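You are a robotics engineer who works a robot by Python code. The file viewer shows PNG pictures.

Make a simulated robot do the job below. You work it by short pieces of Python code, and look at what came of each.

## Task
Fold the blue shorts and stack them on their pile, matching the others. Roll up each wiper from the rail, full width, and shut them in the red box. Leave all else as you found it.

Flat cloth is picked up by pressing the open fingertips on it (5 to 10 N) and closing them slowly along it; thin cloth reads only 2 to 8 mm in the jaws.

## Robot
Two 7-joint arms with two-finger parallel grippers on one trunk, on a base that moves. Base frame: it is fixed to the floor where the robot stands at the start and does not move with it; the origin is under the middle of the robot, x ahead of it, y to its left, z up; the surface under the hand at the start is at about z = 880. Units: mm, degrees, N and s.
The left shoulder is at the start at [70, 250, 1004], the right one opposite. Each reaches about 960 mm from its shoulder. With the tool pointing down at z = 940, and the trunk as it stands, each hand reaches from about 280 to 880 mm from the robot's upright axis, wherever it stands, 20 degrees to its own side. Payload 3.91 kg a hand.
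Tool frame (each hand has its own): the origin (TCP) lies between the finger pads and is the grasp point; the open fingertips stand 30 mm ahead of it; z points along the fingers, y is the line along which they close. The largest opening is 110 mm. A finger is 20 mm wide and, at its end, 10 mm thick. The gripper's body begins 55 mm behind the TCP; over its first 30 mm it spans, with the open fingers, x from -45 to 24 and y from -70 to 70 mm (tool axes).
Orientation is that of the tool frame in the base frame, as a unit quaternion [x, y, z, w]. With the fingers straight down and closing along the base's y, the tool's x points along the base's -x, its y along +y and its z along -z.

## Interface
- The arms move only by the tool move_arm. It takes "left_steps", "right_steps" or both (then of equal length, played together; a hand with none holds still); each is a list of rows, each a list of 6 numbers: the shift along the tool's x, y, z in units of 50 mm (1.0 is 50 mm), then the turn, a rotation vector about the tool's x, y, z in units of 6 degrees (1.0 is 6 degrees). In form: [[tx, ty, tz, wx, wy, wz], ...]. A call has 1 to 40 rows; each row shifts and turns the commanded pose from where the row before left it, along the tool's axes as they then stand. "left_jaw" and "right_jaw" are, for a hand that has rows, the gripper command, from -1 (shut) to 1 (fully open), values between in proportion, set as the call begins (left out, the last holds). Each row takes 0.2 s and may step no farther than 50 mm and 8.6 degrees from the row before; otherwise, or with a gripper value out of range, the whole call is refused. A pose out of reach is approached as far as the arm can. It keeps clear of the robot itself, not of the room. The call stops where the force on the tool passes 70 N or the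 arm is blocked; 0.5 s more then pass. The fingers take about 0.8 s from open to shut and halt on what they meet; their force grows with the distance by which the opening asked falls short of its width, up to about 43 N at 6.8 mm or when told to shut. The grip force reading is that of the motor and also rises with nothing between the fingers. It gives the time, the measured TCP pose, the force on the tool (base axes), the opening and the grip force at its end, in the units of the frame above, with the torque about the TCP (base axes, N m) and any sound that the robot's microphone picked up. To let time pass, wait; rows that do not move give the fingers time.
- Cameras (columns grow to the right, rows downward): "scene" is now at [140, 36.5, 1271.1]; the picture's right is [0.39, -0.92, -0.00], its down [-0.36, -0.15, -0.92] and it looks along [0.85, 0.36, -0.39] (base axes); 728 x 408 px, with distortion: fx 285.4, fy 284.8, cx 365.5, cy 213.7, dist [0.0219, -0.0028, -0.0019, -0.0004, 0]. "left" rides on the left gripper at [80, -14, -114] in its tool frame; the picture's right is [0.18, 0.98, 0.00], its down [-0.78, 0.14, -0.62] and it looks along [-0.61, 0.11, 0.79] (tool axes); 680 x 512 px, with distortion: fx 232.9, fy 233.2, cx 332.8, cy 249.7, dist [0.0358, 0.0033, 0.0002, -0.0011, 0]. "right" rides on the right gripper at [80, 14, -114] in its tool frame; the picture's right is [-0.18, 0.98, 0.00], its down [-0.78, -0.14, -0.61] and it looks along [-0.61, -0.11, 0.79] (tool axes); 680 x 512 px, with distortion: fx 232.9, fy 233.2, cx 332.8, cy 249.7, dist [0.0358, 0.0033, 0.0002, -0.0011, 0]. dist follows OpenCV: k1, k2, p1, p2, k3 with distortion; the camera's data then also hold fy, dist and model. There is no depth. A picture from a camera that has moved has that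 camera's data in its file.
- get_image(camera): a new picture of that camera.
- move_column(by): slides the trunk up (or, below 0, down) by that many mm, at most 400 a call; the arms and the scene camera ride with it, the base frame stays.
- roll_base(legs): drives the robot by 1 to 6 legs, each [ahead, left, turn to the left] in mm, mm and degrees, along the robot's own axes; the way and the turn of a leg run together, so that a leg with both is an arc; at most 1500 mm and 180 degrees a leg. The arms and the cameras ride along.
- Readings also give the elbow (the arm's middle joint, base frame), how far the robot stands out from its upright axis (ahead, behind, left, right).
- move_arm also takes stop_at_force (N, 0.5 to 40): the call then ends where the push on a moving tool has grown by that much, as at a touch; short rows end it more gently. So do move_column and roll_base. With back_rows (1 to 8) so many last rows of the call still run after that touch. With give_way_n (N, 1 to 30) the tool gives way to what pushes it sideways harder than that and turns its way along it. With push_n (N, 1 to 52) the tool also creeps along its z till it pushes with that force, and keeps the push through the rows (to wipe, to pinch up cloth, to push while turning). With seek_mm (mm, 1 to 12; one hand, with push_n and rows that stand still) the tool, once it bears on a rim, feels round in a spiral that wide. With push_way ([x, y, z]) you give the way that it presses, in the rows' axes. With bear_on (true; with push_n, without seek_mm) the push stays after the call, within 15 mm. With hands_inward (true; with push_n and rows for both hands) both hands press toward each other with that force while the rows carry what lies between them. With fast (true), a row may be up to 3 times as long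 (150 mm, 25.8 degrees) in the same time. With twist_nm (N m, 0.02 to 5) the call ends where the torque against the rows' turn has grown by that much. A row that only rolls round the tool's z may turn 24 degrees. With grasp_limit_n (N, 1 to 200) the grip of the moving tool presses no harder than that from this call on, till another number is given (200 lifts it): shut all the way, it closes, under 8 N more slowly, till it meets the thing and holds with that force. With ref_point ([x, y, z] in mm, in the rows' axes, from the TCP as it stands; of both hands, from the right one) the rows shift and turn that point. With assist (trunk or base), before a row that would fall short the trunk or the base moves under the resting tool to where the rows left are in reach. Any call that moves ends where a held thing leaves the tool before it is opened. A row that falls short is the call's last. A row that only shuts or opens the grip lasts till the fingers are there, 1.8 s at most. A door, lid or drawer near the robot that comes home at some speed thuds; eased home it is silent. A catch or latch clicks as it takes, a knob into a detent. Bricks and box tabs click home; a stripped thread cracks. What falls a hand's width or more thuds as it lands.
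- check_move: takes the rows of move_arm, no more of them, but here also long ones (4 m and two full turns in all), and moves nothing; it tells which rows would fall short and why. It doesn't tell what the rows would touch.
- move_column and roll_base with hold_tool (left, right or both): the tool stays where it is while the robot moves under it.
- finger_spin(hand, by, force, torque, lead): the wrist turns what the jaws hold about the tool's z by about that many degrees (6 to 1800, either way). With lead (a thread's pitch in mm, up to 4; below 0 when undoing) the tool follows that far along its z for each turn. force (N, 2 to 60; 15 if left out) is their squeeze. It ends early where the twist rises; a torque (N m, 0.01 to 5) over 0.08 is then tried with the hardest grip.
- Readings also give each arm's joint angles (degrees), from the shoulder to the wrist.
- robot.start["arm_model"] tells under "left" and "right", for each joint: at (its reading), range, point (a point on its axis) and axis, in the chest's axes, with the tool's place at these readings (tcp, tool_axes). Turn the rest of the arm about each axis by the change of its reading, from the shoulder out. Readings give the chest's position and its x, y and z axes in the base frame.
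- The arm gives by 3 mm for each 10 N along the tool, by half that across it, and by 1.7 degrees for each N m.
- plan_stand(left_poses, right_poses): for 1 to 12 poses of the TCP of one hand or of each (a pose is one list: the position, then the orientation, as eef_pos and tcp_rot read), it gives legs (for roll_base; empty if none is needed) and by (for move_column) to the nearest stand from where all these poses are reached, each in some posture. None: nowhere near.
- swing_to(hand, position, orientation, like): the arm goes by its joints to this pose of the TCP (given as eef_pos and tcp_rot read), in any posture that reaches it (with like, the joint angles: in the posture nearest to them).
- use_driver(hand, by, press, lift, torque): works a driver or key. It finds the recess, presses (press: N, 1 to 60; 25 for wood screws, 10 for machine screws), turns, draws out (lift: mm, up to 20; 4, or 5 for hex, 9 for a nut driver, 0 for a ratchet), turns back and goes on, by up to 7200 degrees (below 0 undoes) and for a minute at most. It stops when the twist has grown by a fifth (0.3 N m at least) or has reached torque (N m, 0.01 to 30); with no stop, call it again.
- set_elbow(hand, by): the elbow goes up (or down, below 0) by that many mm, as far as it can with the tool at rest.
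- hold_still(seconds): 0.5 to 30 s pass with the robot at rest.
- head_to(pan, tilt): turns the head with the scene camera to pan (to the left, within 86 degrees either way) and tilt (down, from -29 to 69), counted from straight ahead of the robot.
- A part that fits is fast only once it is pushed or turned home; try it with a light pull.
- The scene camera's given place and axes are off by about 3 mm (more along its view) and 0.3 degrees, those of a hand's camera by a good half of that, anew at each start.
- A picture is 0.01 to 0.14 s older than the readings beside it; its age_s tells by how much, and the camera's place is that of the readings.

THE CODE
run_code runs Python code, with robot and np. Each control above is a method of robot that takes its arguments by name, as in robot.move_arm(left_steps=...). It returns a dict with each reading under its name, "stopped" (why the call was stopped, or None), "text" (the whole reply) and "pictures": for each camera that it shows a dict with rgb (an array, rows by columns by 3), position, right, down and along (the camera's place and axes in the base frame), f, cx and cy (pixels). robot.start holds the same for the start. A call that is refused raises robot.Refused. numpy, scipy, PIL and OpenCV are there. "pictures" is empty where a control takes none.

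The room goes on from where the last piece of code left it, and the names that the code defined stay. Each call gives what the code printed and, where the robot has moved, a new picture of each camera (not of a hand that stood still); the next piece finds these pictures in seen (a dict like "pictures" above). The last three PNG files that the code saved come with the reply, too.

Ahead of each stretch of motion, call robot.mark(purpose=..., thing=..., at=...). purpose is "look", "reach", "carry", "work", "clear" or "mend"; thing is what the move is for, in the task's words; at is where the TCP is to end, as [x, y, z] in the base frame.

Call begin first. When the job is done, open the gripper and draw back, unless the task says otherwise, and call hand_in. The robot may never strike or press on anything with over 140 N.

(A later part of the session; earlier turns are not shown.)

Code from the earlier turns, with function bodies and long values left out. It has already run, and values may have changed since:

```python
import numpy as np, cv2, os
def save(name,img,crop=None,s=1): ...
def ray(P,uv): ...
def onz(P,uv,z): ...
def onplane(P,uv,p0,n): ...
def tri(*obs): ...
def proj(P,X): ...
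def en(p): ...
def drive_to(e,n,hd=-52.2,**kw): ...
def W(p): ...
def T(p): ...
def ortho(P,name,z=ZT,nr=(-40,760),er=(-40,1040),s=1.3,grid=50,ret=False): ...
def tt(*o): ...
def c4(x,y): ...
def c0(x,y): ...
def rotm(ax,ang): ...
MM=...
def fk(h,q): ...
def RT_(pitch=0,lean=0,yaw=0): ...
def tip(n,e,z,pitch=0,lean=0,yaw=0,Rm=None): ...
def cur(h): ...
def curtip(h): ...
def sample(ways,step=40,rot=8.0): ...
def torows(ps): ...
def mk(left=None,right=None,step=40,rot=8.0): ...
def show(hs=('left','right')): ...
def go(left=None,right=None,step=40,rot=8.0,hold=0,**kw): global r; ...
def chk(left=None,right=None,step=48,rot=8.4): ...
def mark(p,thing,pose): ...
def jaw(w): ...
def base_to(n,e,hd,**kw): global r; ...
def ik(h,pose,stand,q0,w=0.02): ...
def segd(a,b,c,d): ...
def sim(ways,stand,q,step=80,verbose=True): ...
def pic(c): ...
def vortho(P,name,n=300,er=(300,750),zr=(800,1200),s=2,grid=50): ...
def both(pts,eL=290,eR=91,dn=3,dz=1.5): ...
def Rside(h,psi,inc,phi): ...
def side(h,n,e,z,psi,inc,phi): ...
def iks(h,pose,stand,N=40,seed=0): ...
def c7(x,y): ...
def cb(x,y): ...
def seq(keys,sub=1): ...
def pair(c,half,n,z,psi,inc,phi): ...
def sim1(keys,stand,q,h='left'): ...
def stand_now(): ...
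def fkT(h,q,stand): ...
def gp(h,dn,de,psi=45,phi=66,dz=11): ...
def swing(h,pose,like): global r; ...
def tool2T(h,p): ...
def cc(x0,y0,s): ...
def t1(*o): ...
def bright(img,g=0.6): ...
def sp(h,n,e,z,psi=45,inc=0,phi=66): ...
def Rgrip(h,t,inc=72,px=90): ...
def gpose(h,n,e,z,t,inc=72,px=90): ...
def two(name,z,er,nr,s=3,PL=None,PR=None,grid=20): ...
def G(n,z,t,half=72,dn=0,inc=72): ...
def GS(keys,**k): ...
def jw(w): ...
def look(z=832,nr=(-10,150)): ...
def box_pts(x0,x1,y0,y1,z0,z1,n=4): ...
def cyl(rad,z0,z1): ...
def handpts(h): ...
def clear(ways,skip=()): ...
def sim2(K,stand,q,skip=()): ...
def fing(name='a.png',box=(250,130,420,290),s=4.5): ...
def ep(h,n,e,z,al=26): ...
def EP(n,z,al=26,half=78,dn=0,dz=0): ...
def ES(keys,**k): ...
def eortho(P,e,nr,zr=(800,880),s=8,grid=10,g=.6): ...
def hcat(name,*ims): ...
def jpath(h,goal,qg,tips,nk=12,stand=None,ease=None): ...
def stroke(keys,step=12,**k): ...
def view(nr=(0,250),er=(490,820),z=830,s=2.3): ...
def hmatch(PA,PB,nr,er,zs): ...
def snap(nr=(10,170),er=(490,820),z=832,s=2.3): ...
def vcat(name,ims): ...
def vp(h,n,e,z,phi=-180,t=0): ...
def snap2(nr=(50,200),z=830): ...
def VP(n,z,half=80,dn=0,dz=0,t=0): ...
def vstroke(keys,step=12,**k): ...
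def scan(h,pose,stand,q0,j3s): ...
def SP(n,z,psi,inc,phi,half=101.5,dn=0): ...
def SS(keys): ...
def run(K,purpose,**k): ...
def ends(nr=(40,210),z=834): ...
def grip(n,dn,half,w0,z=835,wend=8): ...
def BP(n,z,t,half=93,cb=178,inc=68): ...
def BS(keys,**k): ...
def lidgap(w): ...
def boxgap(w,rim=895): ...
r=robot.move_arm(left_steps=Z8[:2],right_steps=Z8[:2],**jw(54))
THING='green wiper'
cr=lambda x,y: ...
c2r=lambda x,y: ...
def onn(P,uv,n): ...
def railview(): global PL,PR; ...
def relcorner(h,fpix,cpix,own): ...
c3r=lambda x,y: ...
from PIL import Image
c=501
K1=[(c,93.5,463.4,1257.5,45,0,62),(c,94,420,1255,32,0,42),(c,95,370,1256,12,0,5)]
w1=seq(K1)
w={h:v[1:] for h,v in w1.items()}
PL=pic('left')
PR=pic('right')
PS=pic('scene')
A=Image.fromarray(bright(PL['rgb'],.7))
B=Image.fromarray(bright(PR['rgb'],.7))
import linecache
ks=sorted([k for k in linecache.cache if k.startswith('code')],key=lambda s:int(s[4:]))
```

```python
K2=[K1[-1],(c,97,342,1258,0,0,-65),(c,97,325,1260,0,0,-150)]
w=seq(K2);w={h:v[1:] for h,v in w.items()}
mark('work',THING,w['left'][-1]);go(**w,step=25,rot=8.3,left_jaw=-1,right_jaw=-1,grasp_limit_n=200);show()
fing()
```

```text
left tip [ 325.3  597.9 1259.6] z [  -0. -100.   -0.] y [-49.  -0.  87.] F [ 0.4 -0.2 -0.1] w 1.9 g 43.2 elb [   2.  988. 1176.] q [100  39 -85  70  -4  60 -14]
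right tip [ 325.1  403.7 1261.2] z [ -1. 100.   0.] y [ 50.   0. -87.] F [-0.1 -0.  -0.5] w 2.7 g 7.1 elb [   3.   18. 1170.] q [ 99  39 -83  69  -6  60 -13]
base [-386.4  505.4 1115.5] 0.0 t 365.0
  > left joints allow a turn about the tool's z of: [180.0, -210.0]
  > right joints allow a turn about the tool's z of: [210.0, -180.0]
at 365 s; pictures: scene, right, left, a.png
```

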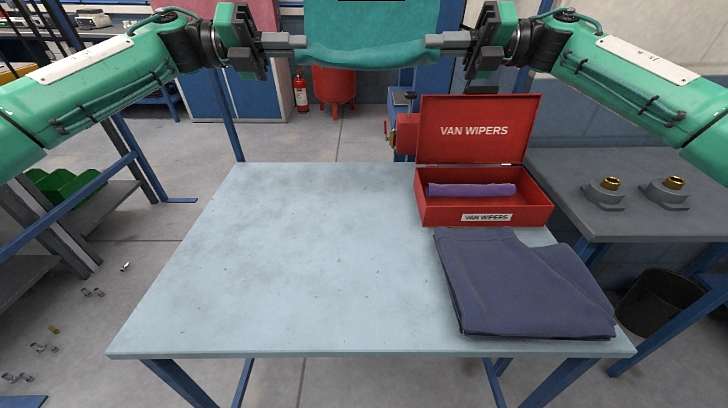

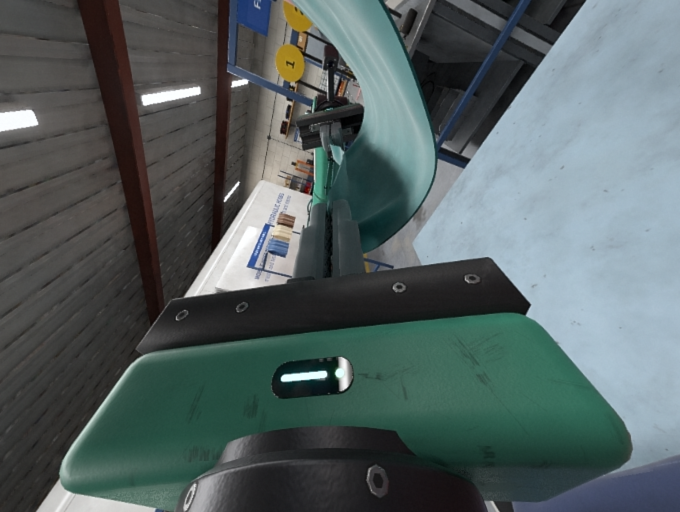

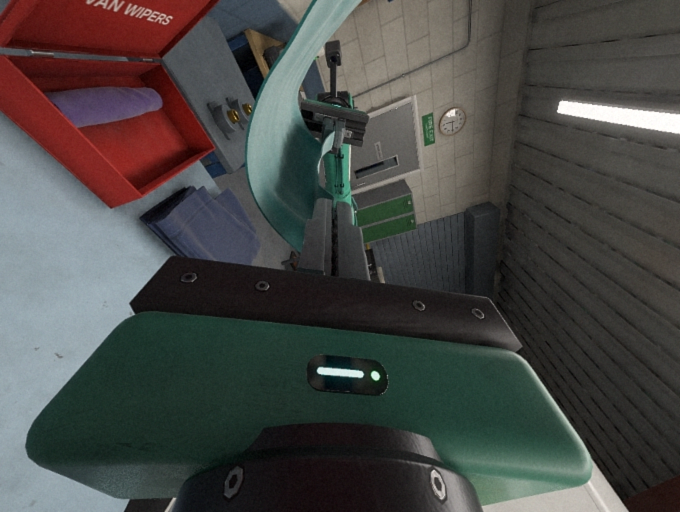

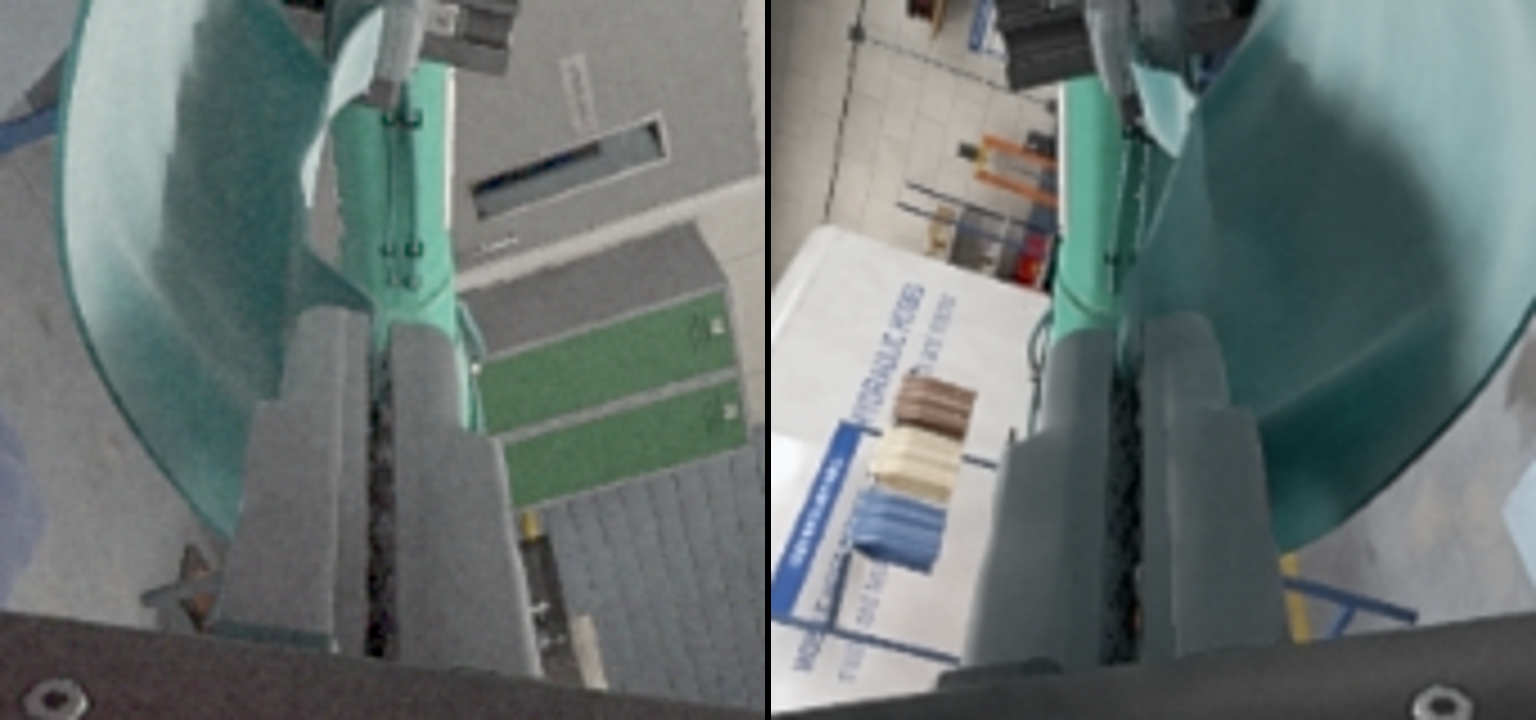

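```python
K3=[K2[-1],(c,98,300,1268,0,0,-215),(c,98,248,1280,0,0,-265),(c,98,195,1290,0,0,-285)]
w=seq(K3);w={h:v[1:] for h,v in w.items()}
mark('carry',THING,w['left'][-1]);go(**w,step=25,rot=8.3);show()
fing()
PS=pic('scene');Image.fromarray(PS['rgb']).crop((200,0,540,300)).resize((1020,900),Image.BICUBIC).save('s.png')
```

```text
left tip [ 194.5  598.8 1289.5] z [  -0. -100.    0.] y [ 97.  -0. -25.] F [ 0.9 -0.7  0.9] w 1.9 g 43.1 elb [-100. 1048. 1276.] q [ 129   50 -117   97   23   49  106]
right tip [ 194.8  403.3 1288.3] z [  0. 100.  -1.] y [-97.   0.  26.] F [-0.3  0.1 -0.5] w 2.7 g 7.0 elb [-101.  -46. 1270.] q [ 128   51 -116   97   21   49  108]
base [-386.5  505.5 1114.2] 0.0 t 369.0
  > left joints allow a turn about the tool's z of: [340.0, -80.0]
  > right joints allow a turn about the tool's z of: [80.0, -340.0]
at 370 s; pictures: scene, right, left, a.png, s.png
```

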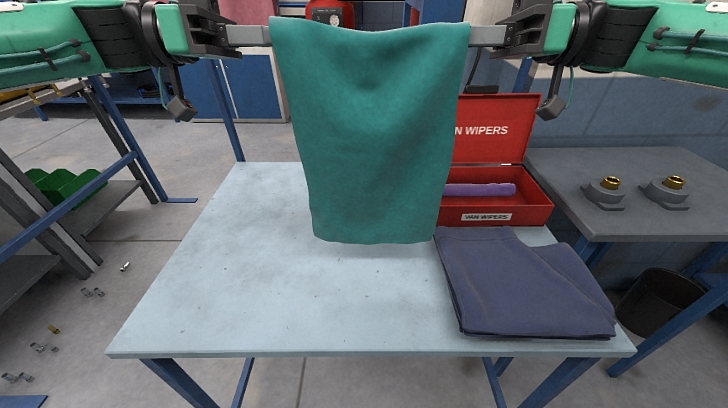

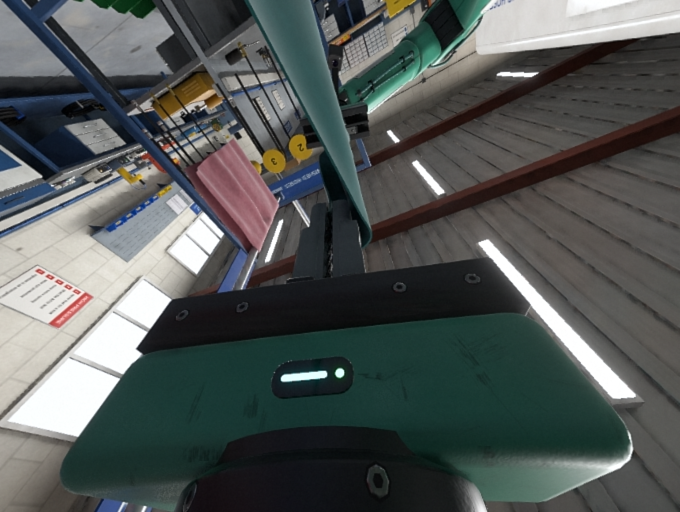

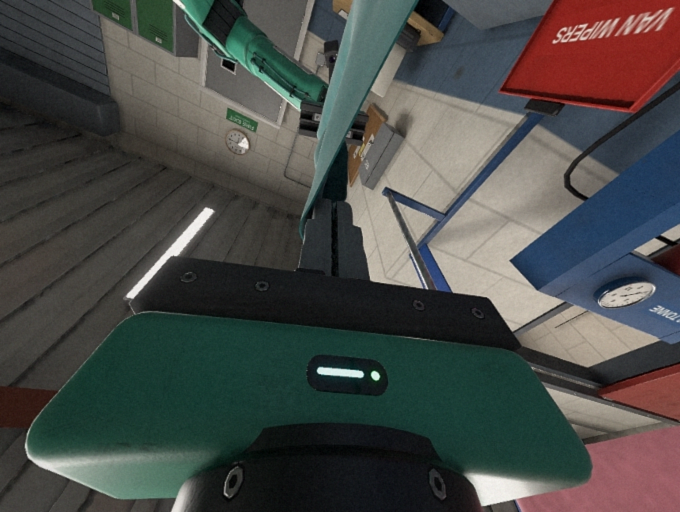

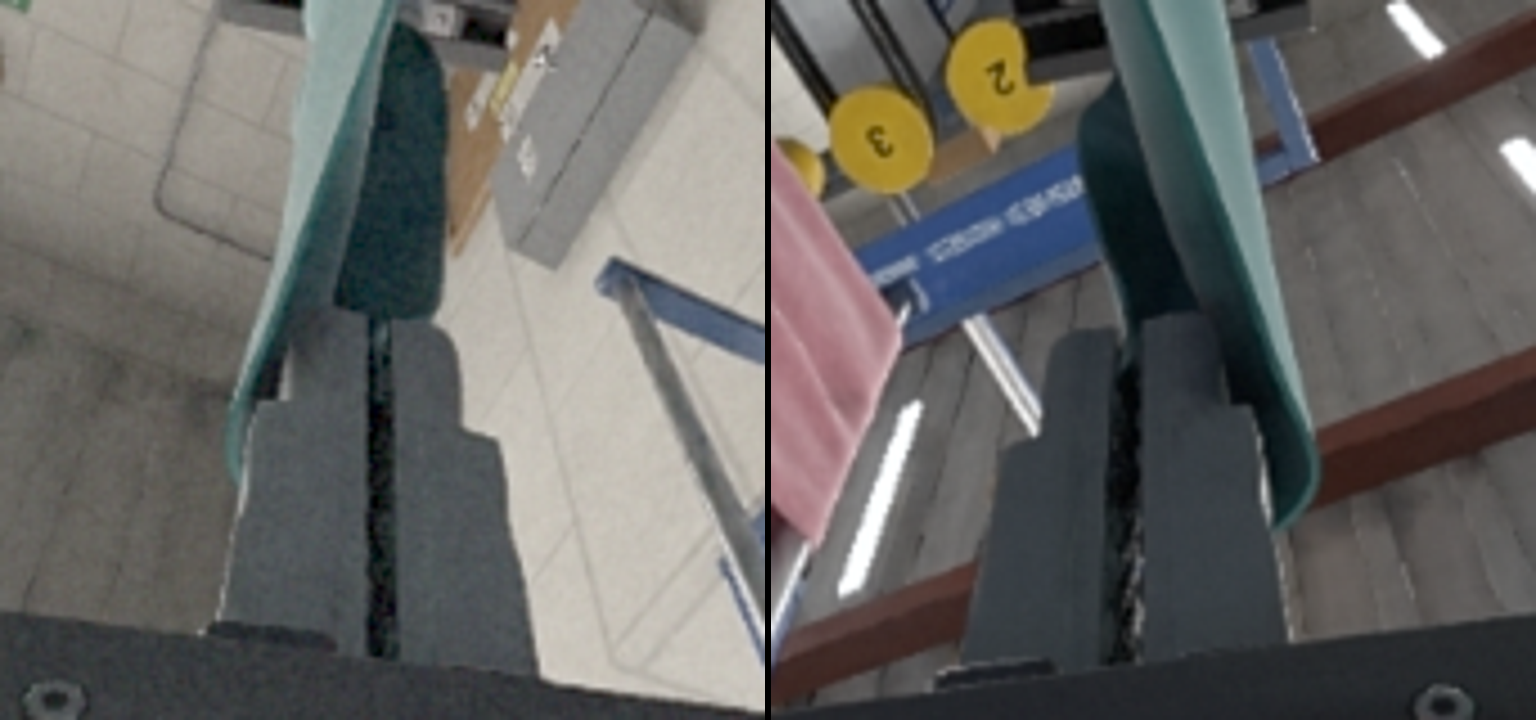

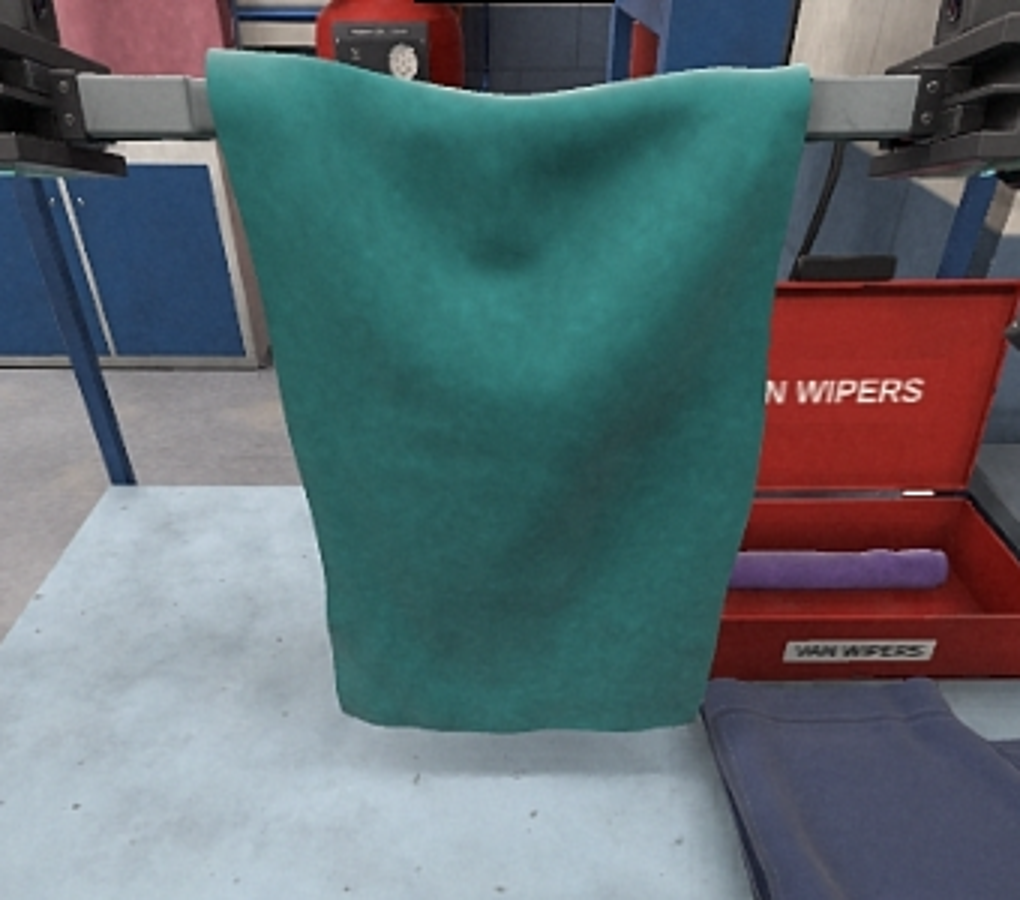

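```python
mark('carry',THING,sp('left',194,749,1290,0,0,-285))
base_to(-386,655,0);show()
c=round((curtip('left')[1]+curtip('right')[1])/2,1);print(c,stand_now())
PS=pic('scene');vortho(PS,'v.png',n=178,er=(450,850),zr=(820,1330),s=2,grid=50)
```

```text
leg [  0.5 149.5  -0. ]
left tip [ 196.5  745.1 1289.7] z [  -0. -100.    0.] y [ 97.  -0. -26.] F [ 0.6 -0.7  1.1] w 1.9 g 43.4 elb [ -98. 1195. 1276.] q [ 129   50 -118   97   23   49  106]
right tip [ 196.2  549.7 1288.7] z [  1. 100.  -1.] y [-97.   1.  26.] F [-0.3  0.3 -0.5] w 2.7 g 7.9 elb [-101.  100. 1271.] q [ 128   51 -116   97   21   49  108]
base [-387.7  648.  1114.1] -0.3 t 371.5
647.4 (np.float64(-380.790808957777), np.float64(650.5832919874915), np.float64(-0.2959705526819718), np.float64(1114.1))
at 372 s; pictures: scene, right, left, v.png
```

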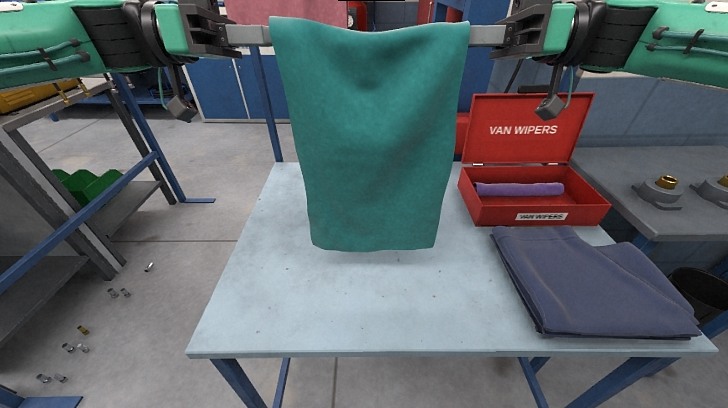

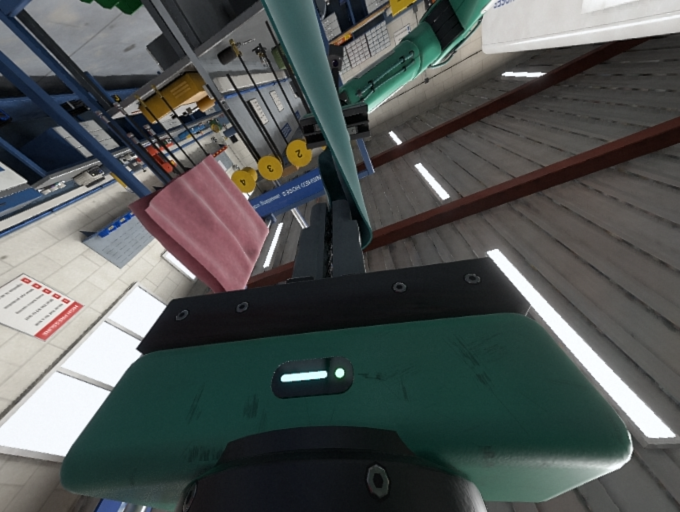

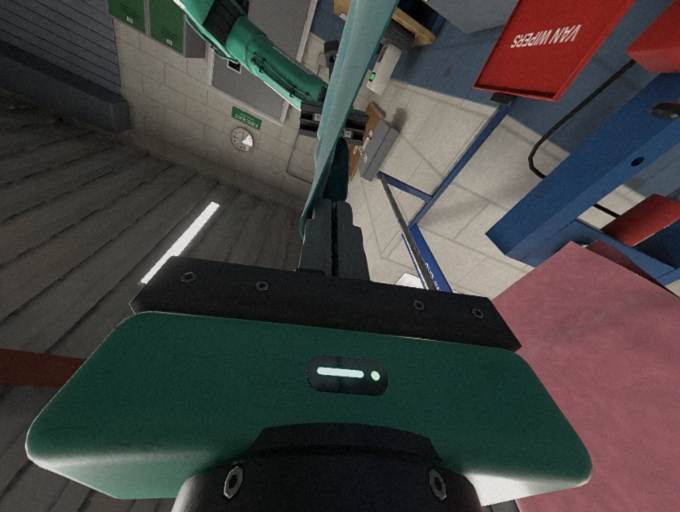

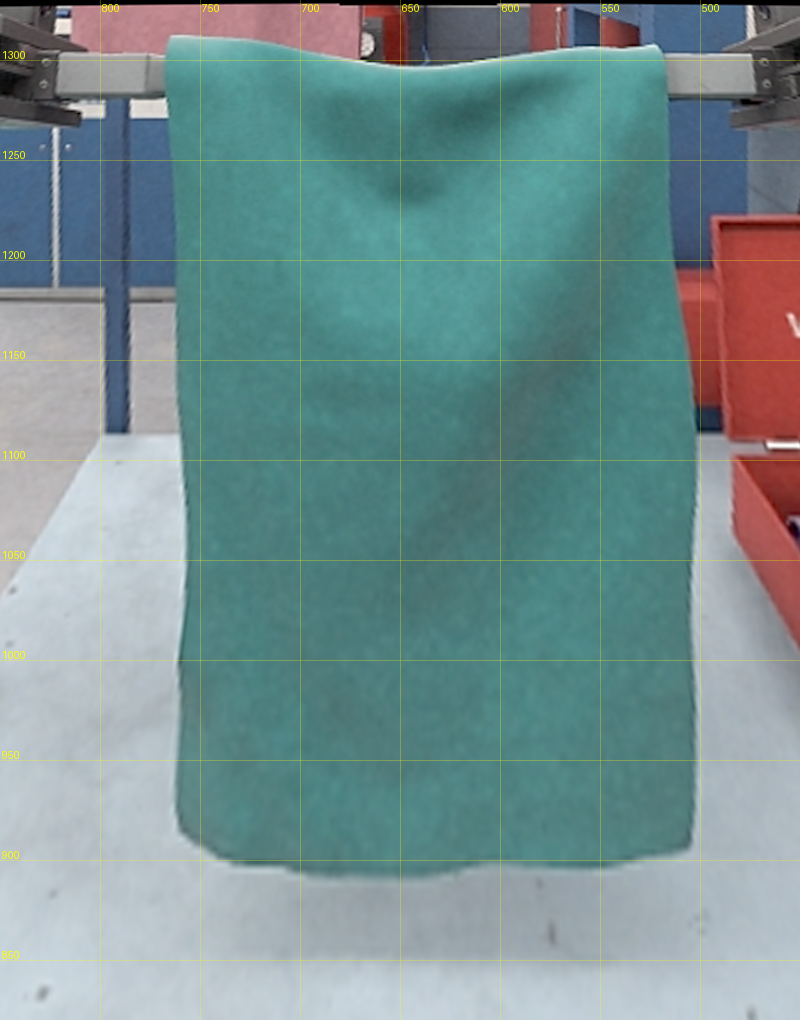

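```python
c0=c;c=652
L1=[(c0,98,196.3,1289,0,0,-285),(650,101,290,1255,0,-1,-292),(c,101.5,345,1228,0,-2,-300),(c,101.5,385,1213,0,-1,-316),(c,101.5,408,1197,0,0,-328),(c,101.5,392,1178,0,0,-331),(c,101.5,352,1145,0,1,-336),(c,101.5,298,1090,0,3,-341)]
L2=[(c,101.5,210,1090,0,3,-341),(c,101.5,150,1000,1,5,-354),(c,101,100,920,7,12,-376),(c,100,76,873,16,23,-403),(c,99.5,66,851,24,30,-425)]
q={h:np.array(r[h+'_joint angles'],float) for h in('left','right')}
S=stand_now()
for i in range(1,len(L1)):
    q=sim(seq(L1[i-1:i+1]),S,q,step=40)
clear(seq(L1),skip=('green',))
S2=(S[0]-88,S[1],S[2],S[3])
for i in range(1,len(L2)):
    q=sim(seq(L2[i-1:i+1]),S2,q,step=40)
clear(seq(L2),skip=('green',))
chk(**{h:v[1:] for h,v in seq(L1).items()})
print(MM['left']['rng'])
```

```text
err 0.0 clear 246 ('left', array([ 119,   41, -118,   78,   26,   59,  108]), array([ -35., 1148., 1260.])) ('right', array([ 118,   41, -116,   78,   24,   58,  109]), array([ -35.,  151., 1255.]))
err 0.0 clear 252 ('left', array([ 113,   35, -119,   65,   28,   65,  114]), array([   2., 1112., 1242.])) ('right', array([ 112,   34, -116,   65,   26,   65,  115]), array([   3.,  190., 1236.]))
err 0.0 clear 253 ('left', array([ 110,   28, -122,   53,   30,   72,  130]), array([  29., 1072., 1232.])) ('right', array([ 109,   27, -119,   52,   29,   72,  131]), array([  29.,  230., 1227.]))
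err 0.0 clear 253 ('left', array([ 108,   24, -124,   44,   31,   76,  143]), array([  45., 1045., 1220.])) ('right', array([ 107,   23, -122,   43,   30,   76,  144]), array([  45.,  258., 1215.]))
err 0.0 clear 253 ('left', array([ 109,   27, -124,   51,   32,   73,  142]), array([  36., 1065., 1221.])) ('right', array([ 108,   26, -122,   50,   30,   73,  143]), array([  36.,  237., 1216.]))
err 0.0 clear 253 ('left', array([ 111,   33, -126,   65,   32,   67,  142]), array([  14., 1103., 1227.])) ('right', array([ 110,   32, -124,   65,   30,   66,  143]), array([  14.,  198., 1221.]))
err 0.0 clear 253 ('left', array([ 112,   39, -129,   80,   31,   60,  139]), array([ -11., 1139., 1223.])) ('right', array([ 110,   39, -127,   80,   29,   59,  140]), array([ -11.,  161., 1216.]))
{'pink': (8, 'left', 15, 28), 'hands': 365}
err 0.0 clear 252 ('left', array([ 109,   44, -134,   93,   33,   52,  140]), array([-114., 1166., 1199.])) ('right', array([ 107,   44, -131,   92,   31,   52,  141]), array([-115.,  134., 1193.]))
err 0.0 clear 246 ('left', array([ 109,   47, -140,  105,   39,   39,  148]), array([-126., 1181., 1193.])) ('right', array([ 107,   46, -138,  104,   37,   38,  149]), array([-128.,  118., 1186.]))
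err 0.0 clear 227 ('left', array([ 111,   47, -144,  114,   53,   20,  161]), array([-132., 1184., 1200.])) ('right', array([ 109,   47, -142,  114,   51,   19,  163]), array([-133.,  115., 1194.]))
err 0.0 clear 207 ('left', array([  98,   55, -126,  120,   63,   -2,  170]), array([-158., 1217., 1136.])) ('right', array([  97,   54, -125,  120,   62,   -3,  172]), array([-158.,   84., 1133.]))
{'table': (24, 'right', 25, 26), 'pile': (27, 'right', 17, 26), 'hands': 293}
every row is in reach
[[ -66.  170.]
 [ -23.  147.]
 [-147.  147.]
 [   2.  144.]
 [-164.  164.]
 [-115.  115.]
 [-172.  172.]]
at 373 s; pictures: scene
```

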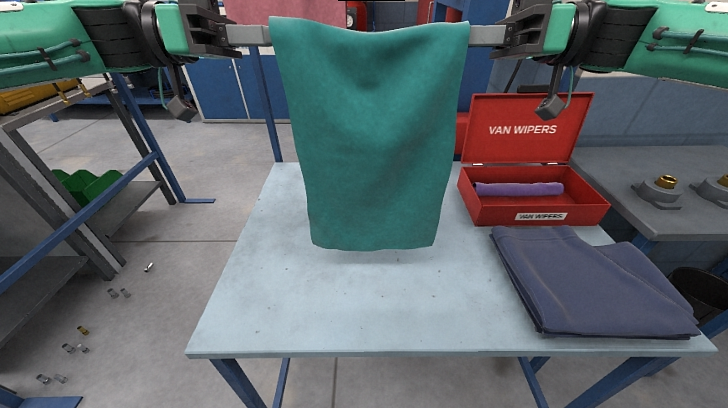

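```python
w={h:v[1:] for h,v in seq(L1).items()}
mark('work',THING,w['left'][-1]);go(**w,step=25,rot=7);show()
PS=pic('scene');save('b.png',bright(PS['rgb']),(240,60,480,260),4.5)
```

```text
left tip [ 298.5  751.9 1090.1] z [  -0. -100.   -5.] y [ 33.   5. -94.] F [ 0.5 -0.8  1.2] w 1.9 g 43.1 elb [ -14. 1146. 1214.] q [ 111   41 -126   81   28   58  141]
right tip [ 297.6  549.  1089.8] z [  0. 100.  -5.] y [-33.   5.  94.] F [-0.3  0.6 -0.4] w 2.7 g 7.6 elb [ -15.  156. 1217.] q [ 111   39 -126   81   29   58  140]
base [-387.7  647.7 1113.7] -0.3 t 377.1
  > left joints allow a turn about the tool's z of: [360.0, -40.0]
  > right joints allow a turn about the tool's z of: [40.0, -360.0]
at 377 s; pictures: scene, right, left, b.png
```

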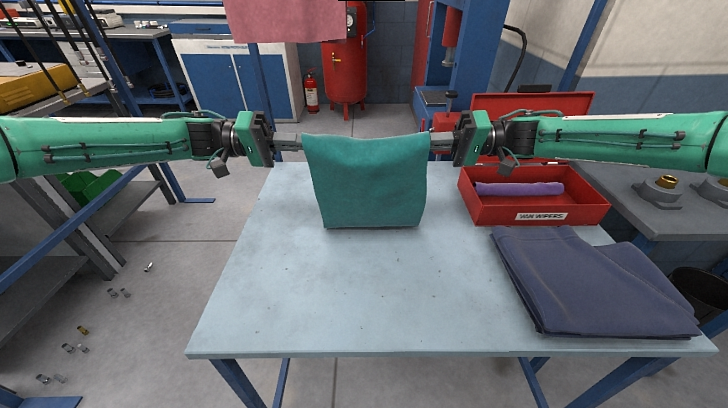

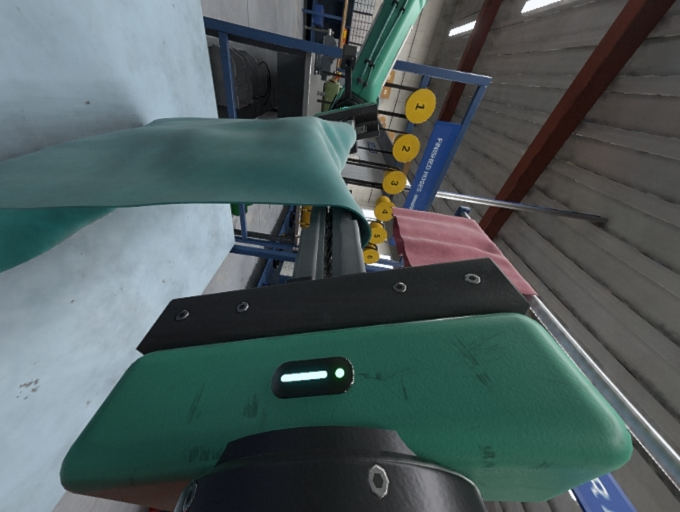

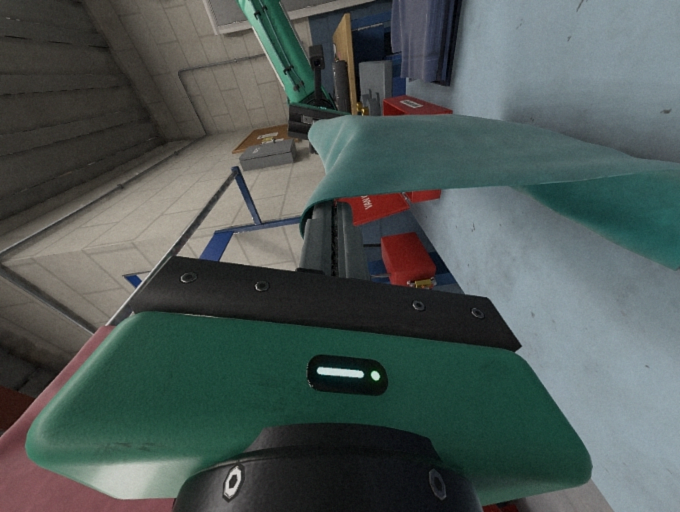

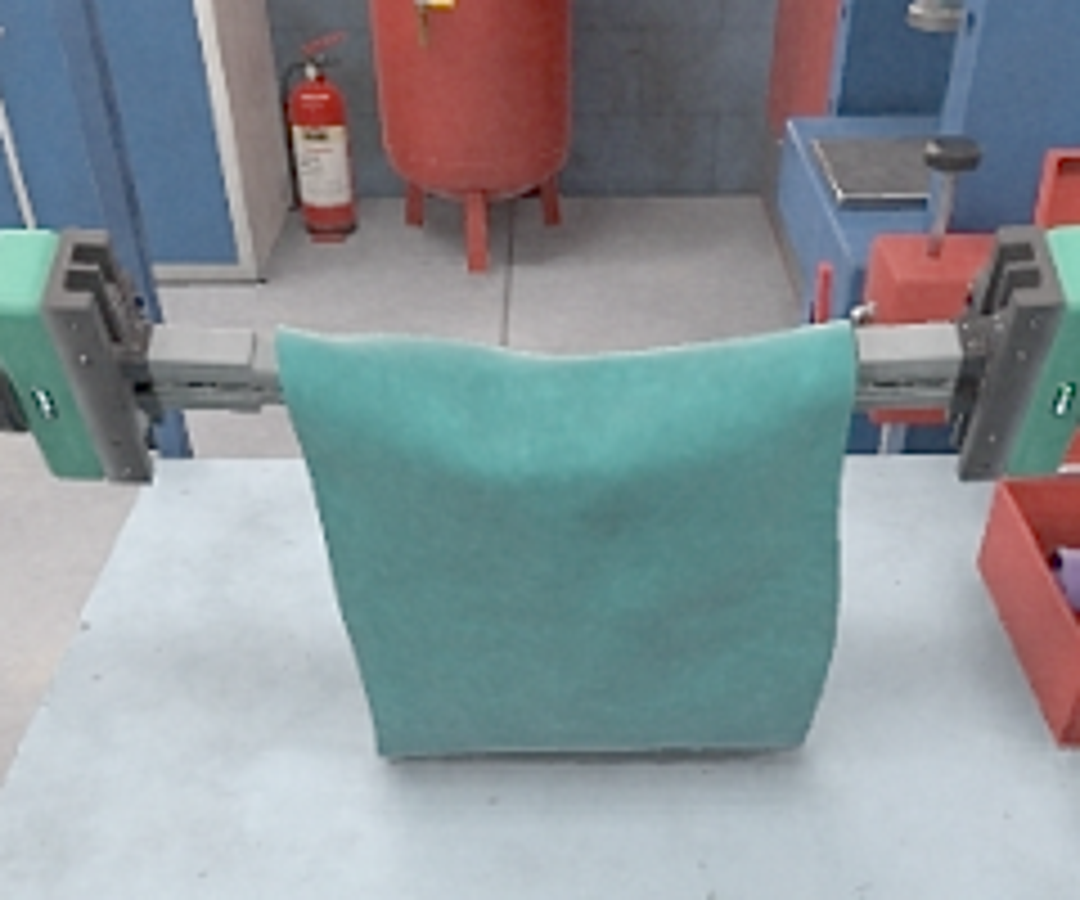

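```python
mark('work',THING,sp('left',210,753,1090,0,3,-341))
base_to(-476,649,0)
a,b=curtip('left'),curtip('right');print(a,b,stand_now())
c=round((a[1]+b[1])/2,1)
L2=[(c,101.5,(a[0]+b[0])/2,1090,0,3,-341),(c,101.5,150,1000,1,5,-354),(c,101,100,920,7,12,-376),(c,100,77,873,16,23,-402),(c,99.5,68,851,23,30,-421)]
w={h:v[1:] for h,v in seq(L2[:4]).items()}
mark('work',THING,w['left'][-1]);go(**w,step=22,rot=7);show()
PS=pic('scene');save('b.png',bright(PS['rgb']),(240,160,480,360),4.5);fing()
```

```text
leg [-88.3   1.    0.3]
[ 211.5  756.6 1089.5] [ 211.9  553.8 1088.9] (np.float64(-466.5406982887539), np.float64(650.7988835579254), np.float64(0.2040294473180282), np.float64(1113.7))
left tip [ 76.4 754.7 872.8] z [ 25. -89. -39.] y [-72.   9. -69.] F [ 0.7 -0.8  1.8] w 1.9 g 43.4 elb [-142. 1198. 1184.] q [ 108   50 -140  115   45   18  166]
right tip [ 76.7 555.1 873.8] z [ 25.  89. -39.] y [72.  9. 69.] F [-0.6  1.8 -0.8] w 2.7 g 7.4 elb [-137.  109. 1185.] q [ 108   49 -139  115   48   17  164]
base [-469.9  649.4 1113.2] 0.2 t 383.0
  > left joints allow a turn about the tool's z of: [360.0, -10.0]
  > right joints allow a turn about the tool's z of: [10.0, -360.0]
at 383 s; pictures: scene, right, left, b.png, a.png
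```

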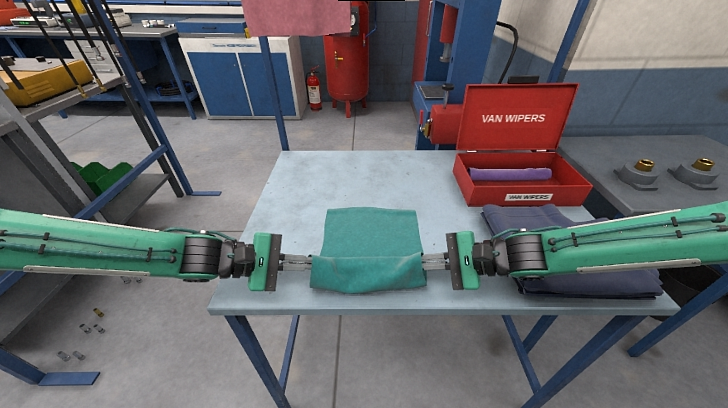

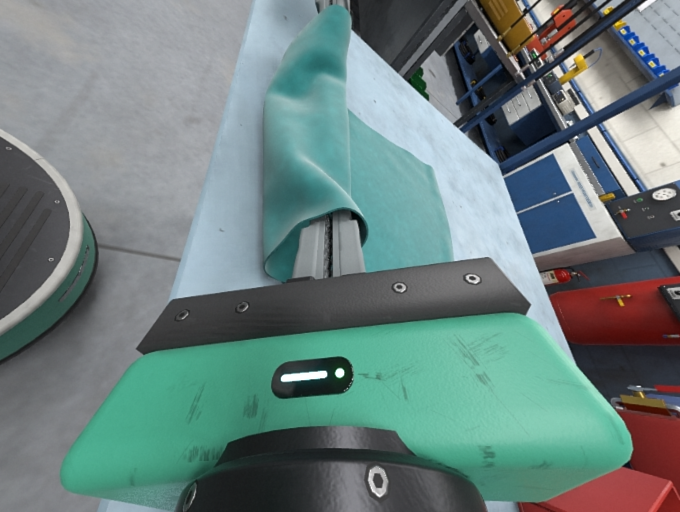

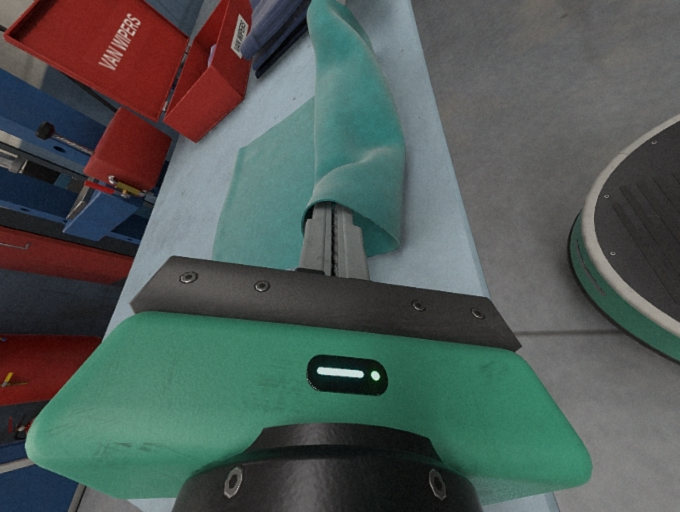

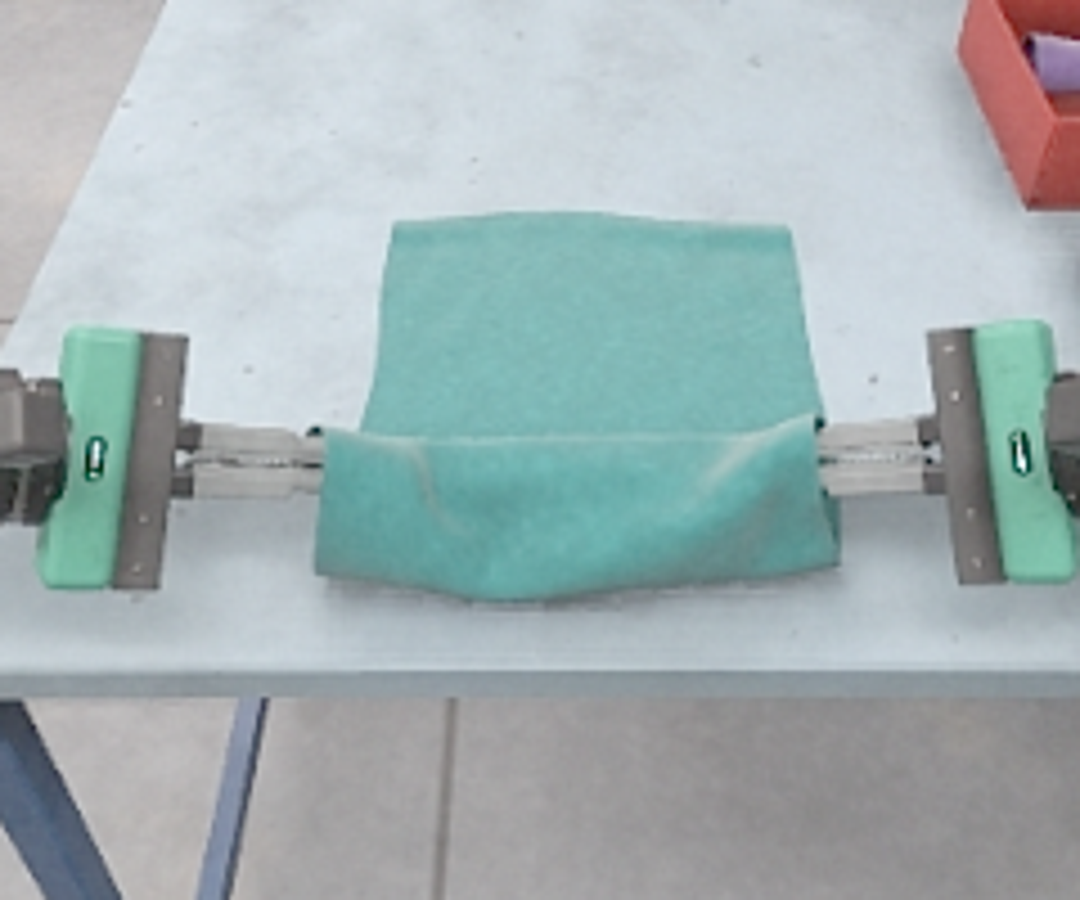

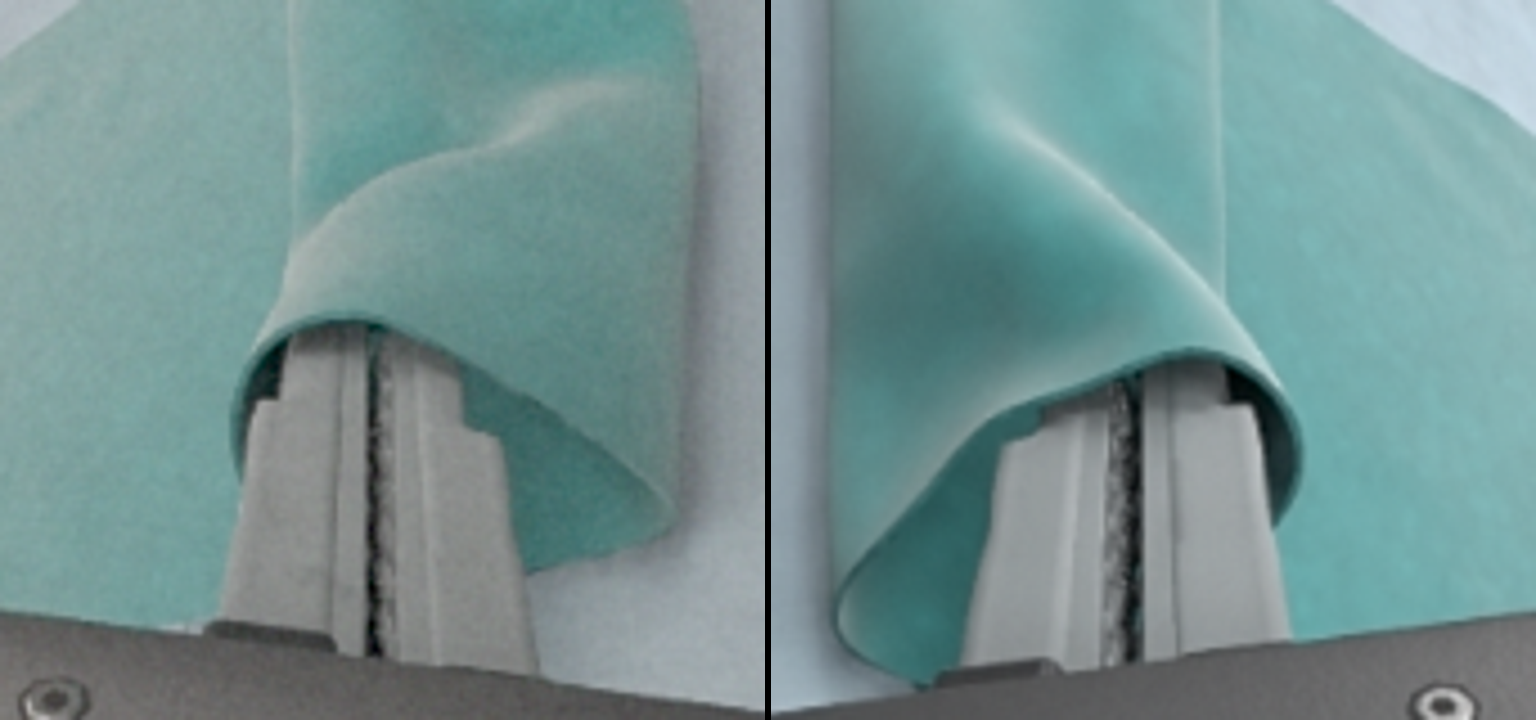

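```python
L3=[L2[3],(c,100,66,860,20,27,-412),(c,99.5,58,848,23,30,-420)]
q={h:np.array(r[h+'_joint angles'],float) for h in('left','right')};S=stand_now()
q=sim(seq(L3),S,q,step=20);clear(seq(L3),skip=('green',))
LR=[L3[-1],(c,115,55,850,22,30,-415),(c,129,53,857,25,30.5,-403),(c,143,52,872,27,31,-392)]
q=sim(seq(LR),S,q,step=20);clear(seq(LR),skip=('green',))
chk(**{h:v[1:] for h,v in seq(L3+LR[1:]).items()})
```

```text
err 0.0 clear 208 ('left', array([ 100,   54, -129,  121,   57,    0,  172]), array([-159., 1217., 1145.])) ('right', array([  97,   55, -125,  121,   56,   -3,  172]), array([-156.,   84., 1131.]))
{'table': (20, 'right', 4, 5), 'pile': (32, 'right', 0, 5), 'hands': 298}
err 0.0 clear 208 ('left', array([ 111,   59, -139,  124,   43,    0,  161]), array([-195., 1237., 1180.])) ('right', array([ 109,   59, -136,  125,   43,   -2,  161]), array([-190.,   64., 1171.]))
{'table': (20, 'right', 0, 6), 'pile': (32, 'right', 1, 6), 'hands': 285}
every row is in reach
at 383 s; pictures: scene
```

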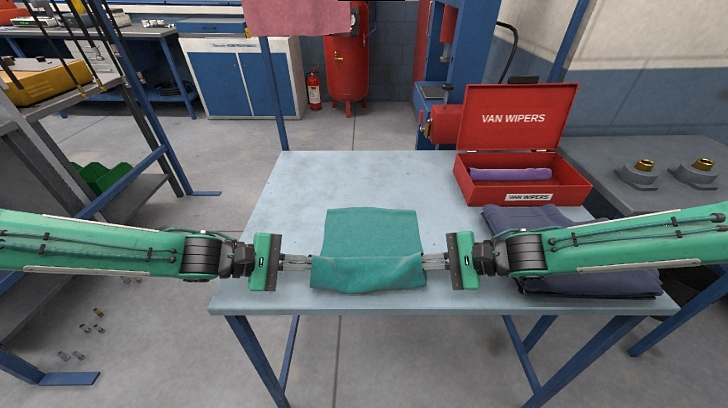

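```python
L3=[L2[3],(c,100,66,858,20,27,-412),(c,99.5,57,842,23,30,-420)]
w={h:v[1:] for h,v in seq(L3).items()}
mark('work',THING,w['left'][-1]);go(**w,step=12,rot=6);show()
PS=pic('scene');save('b.png',bright(PS['rgb']),(260,180,480,340),5);fing()
```

```text
left tip [ 57.1 754.9 842.5] z [ 34. -79. -50.] y [-90. -11. -43.] F [ 0.6 -1.2  1.9] w 1.9 g 43.3 elb [-163. 1221. 1134.] q [  98   56 -127  121   63   -2  164]
right tip [ 56.8 555.4 842.1] z [ 34.  80. -50.] y [ 90. -11.  43.] F [-0.7  2.6 -0.7] w 2.7 g 7.2 elb [-166.   77. 1110.] q [  91   56 -119  121   71   -6  154]
base [-469.9  649.4 1114.1] 0.2 t 384.5
  > left joints allow a turn about the tool's z of: [360.0, -100.0]
  > right joints allow a turn about the tool's z of: [30.0, -360.0]
at 384 s; pictures: scene, right, left, b.png, a.png
```

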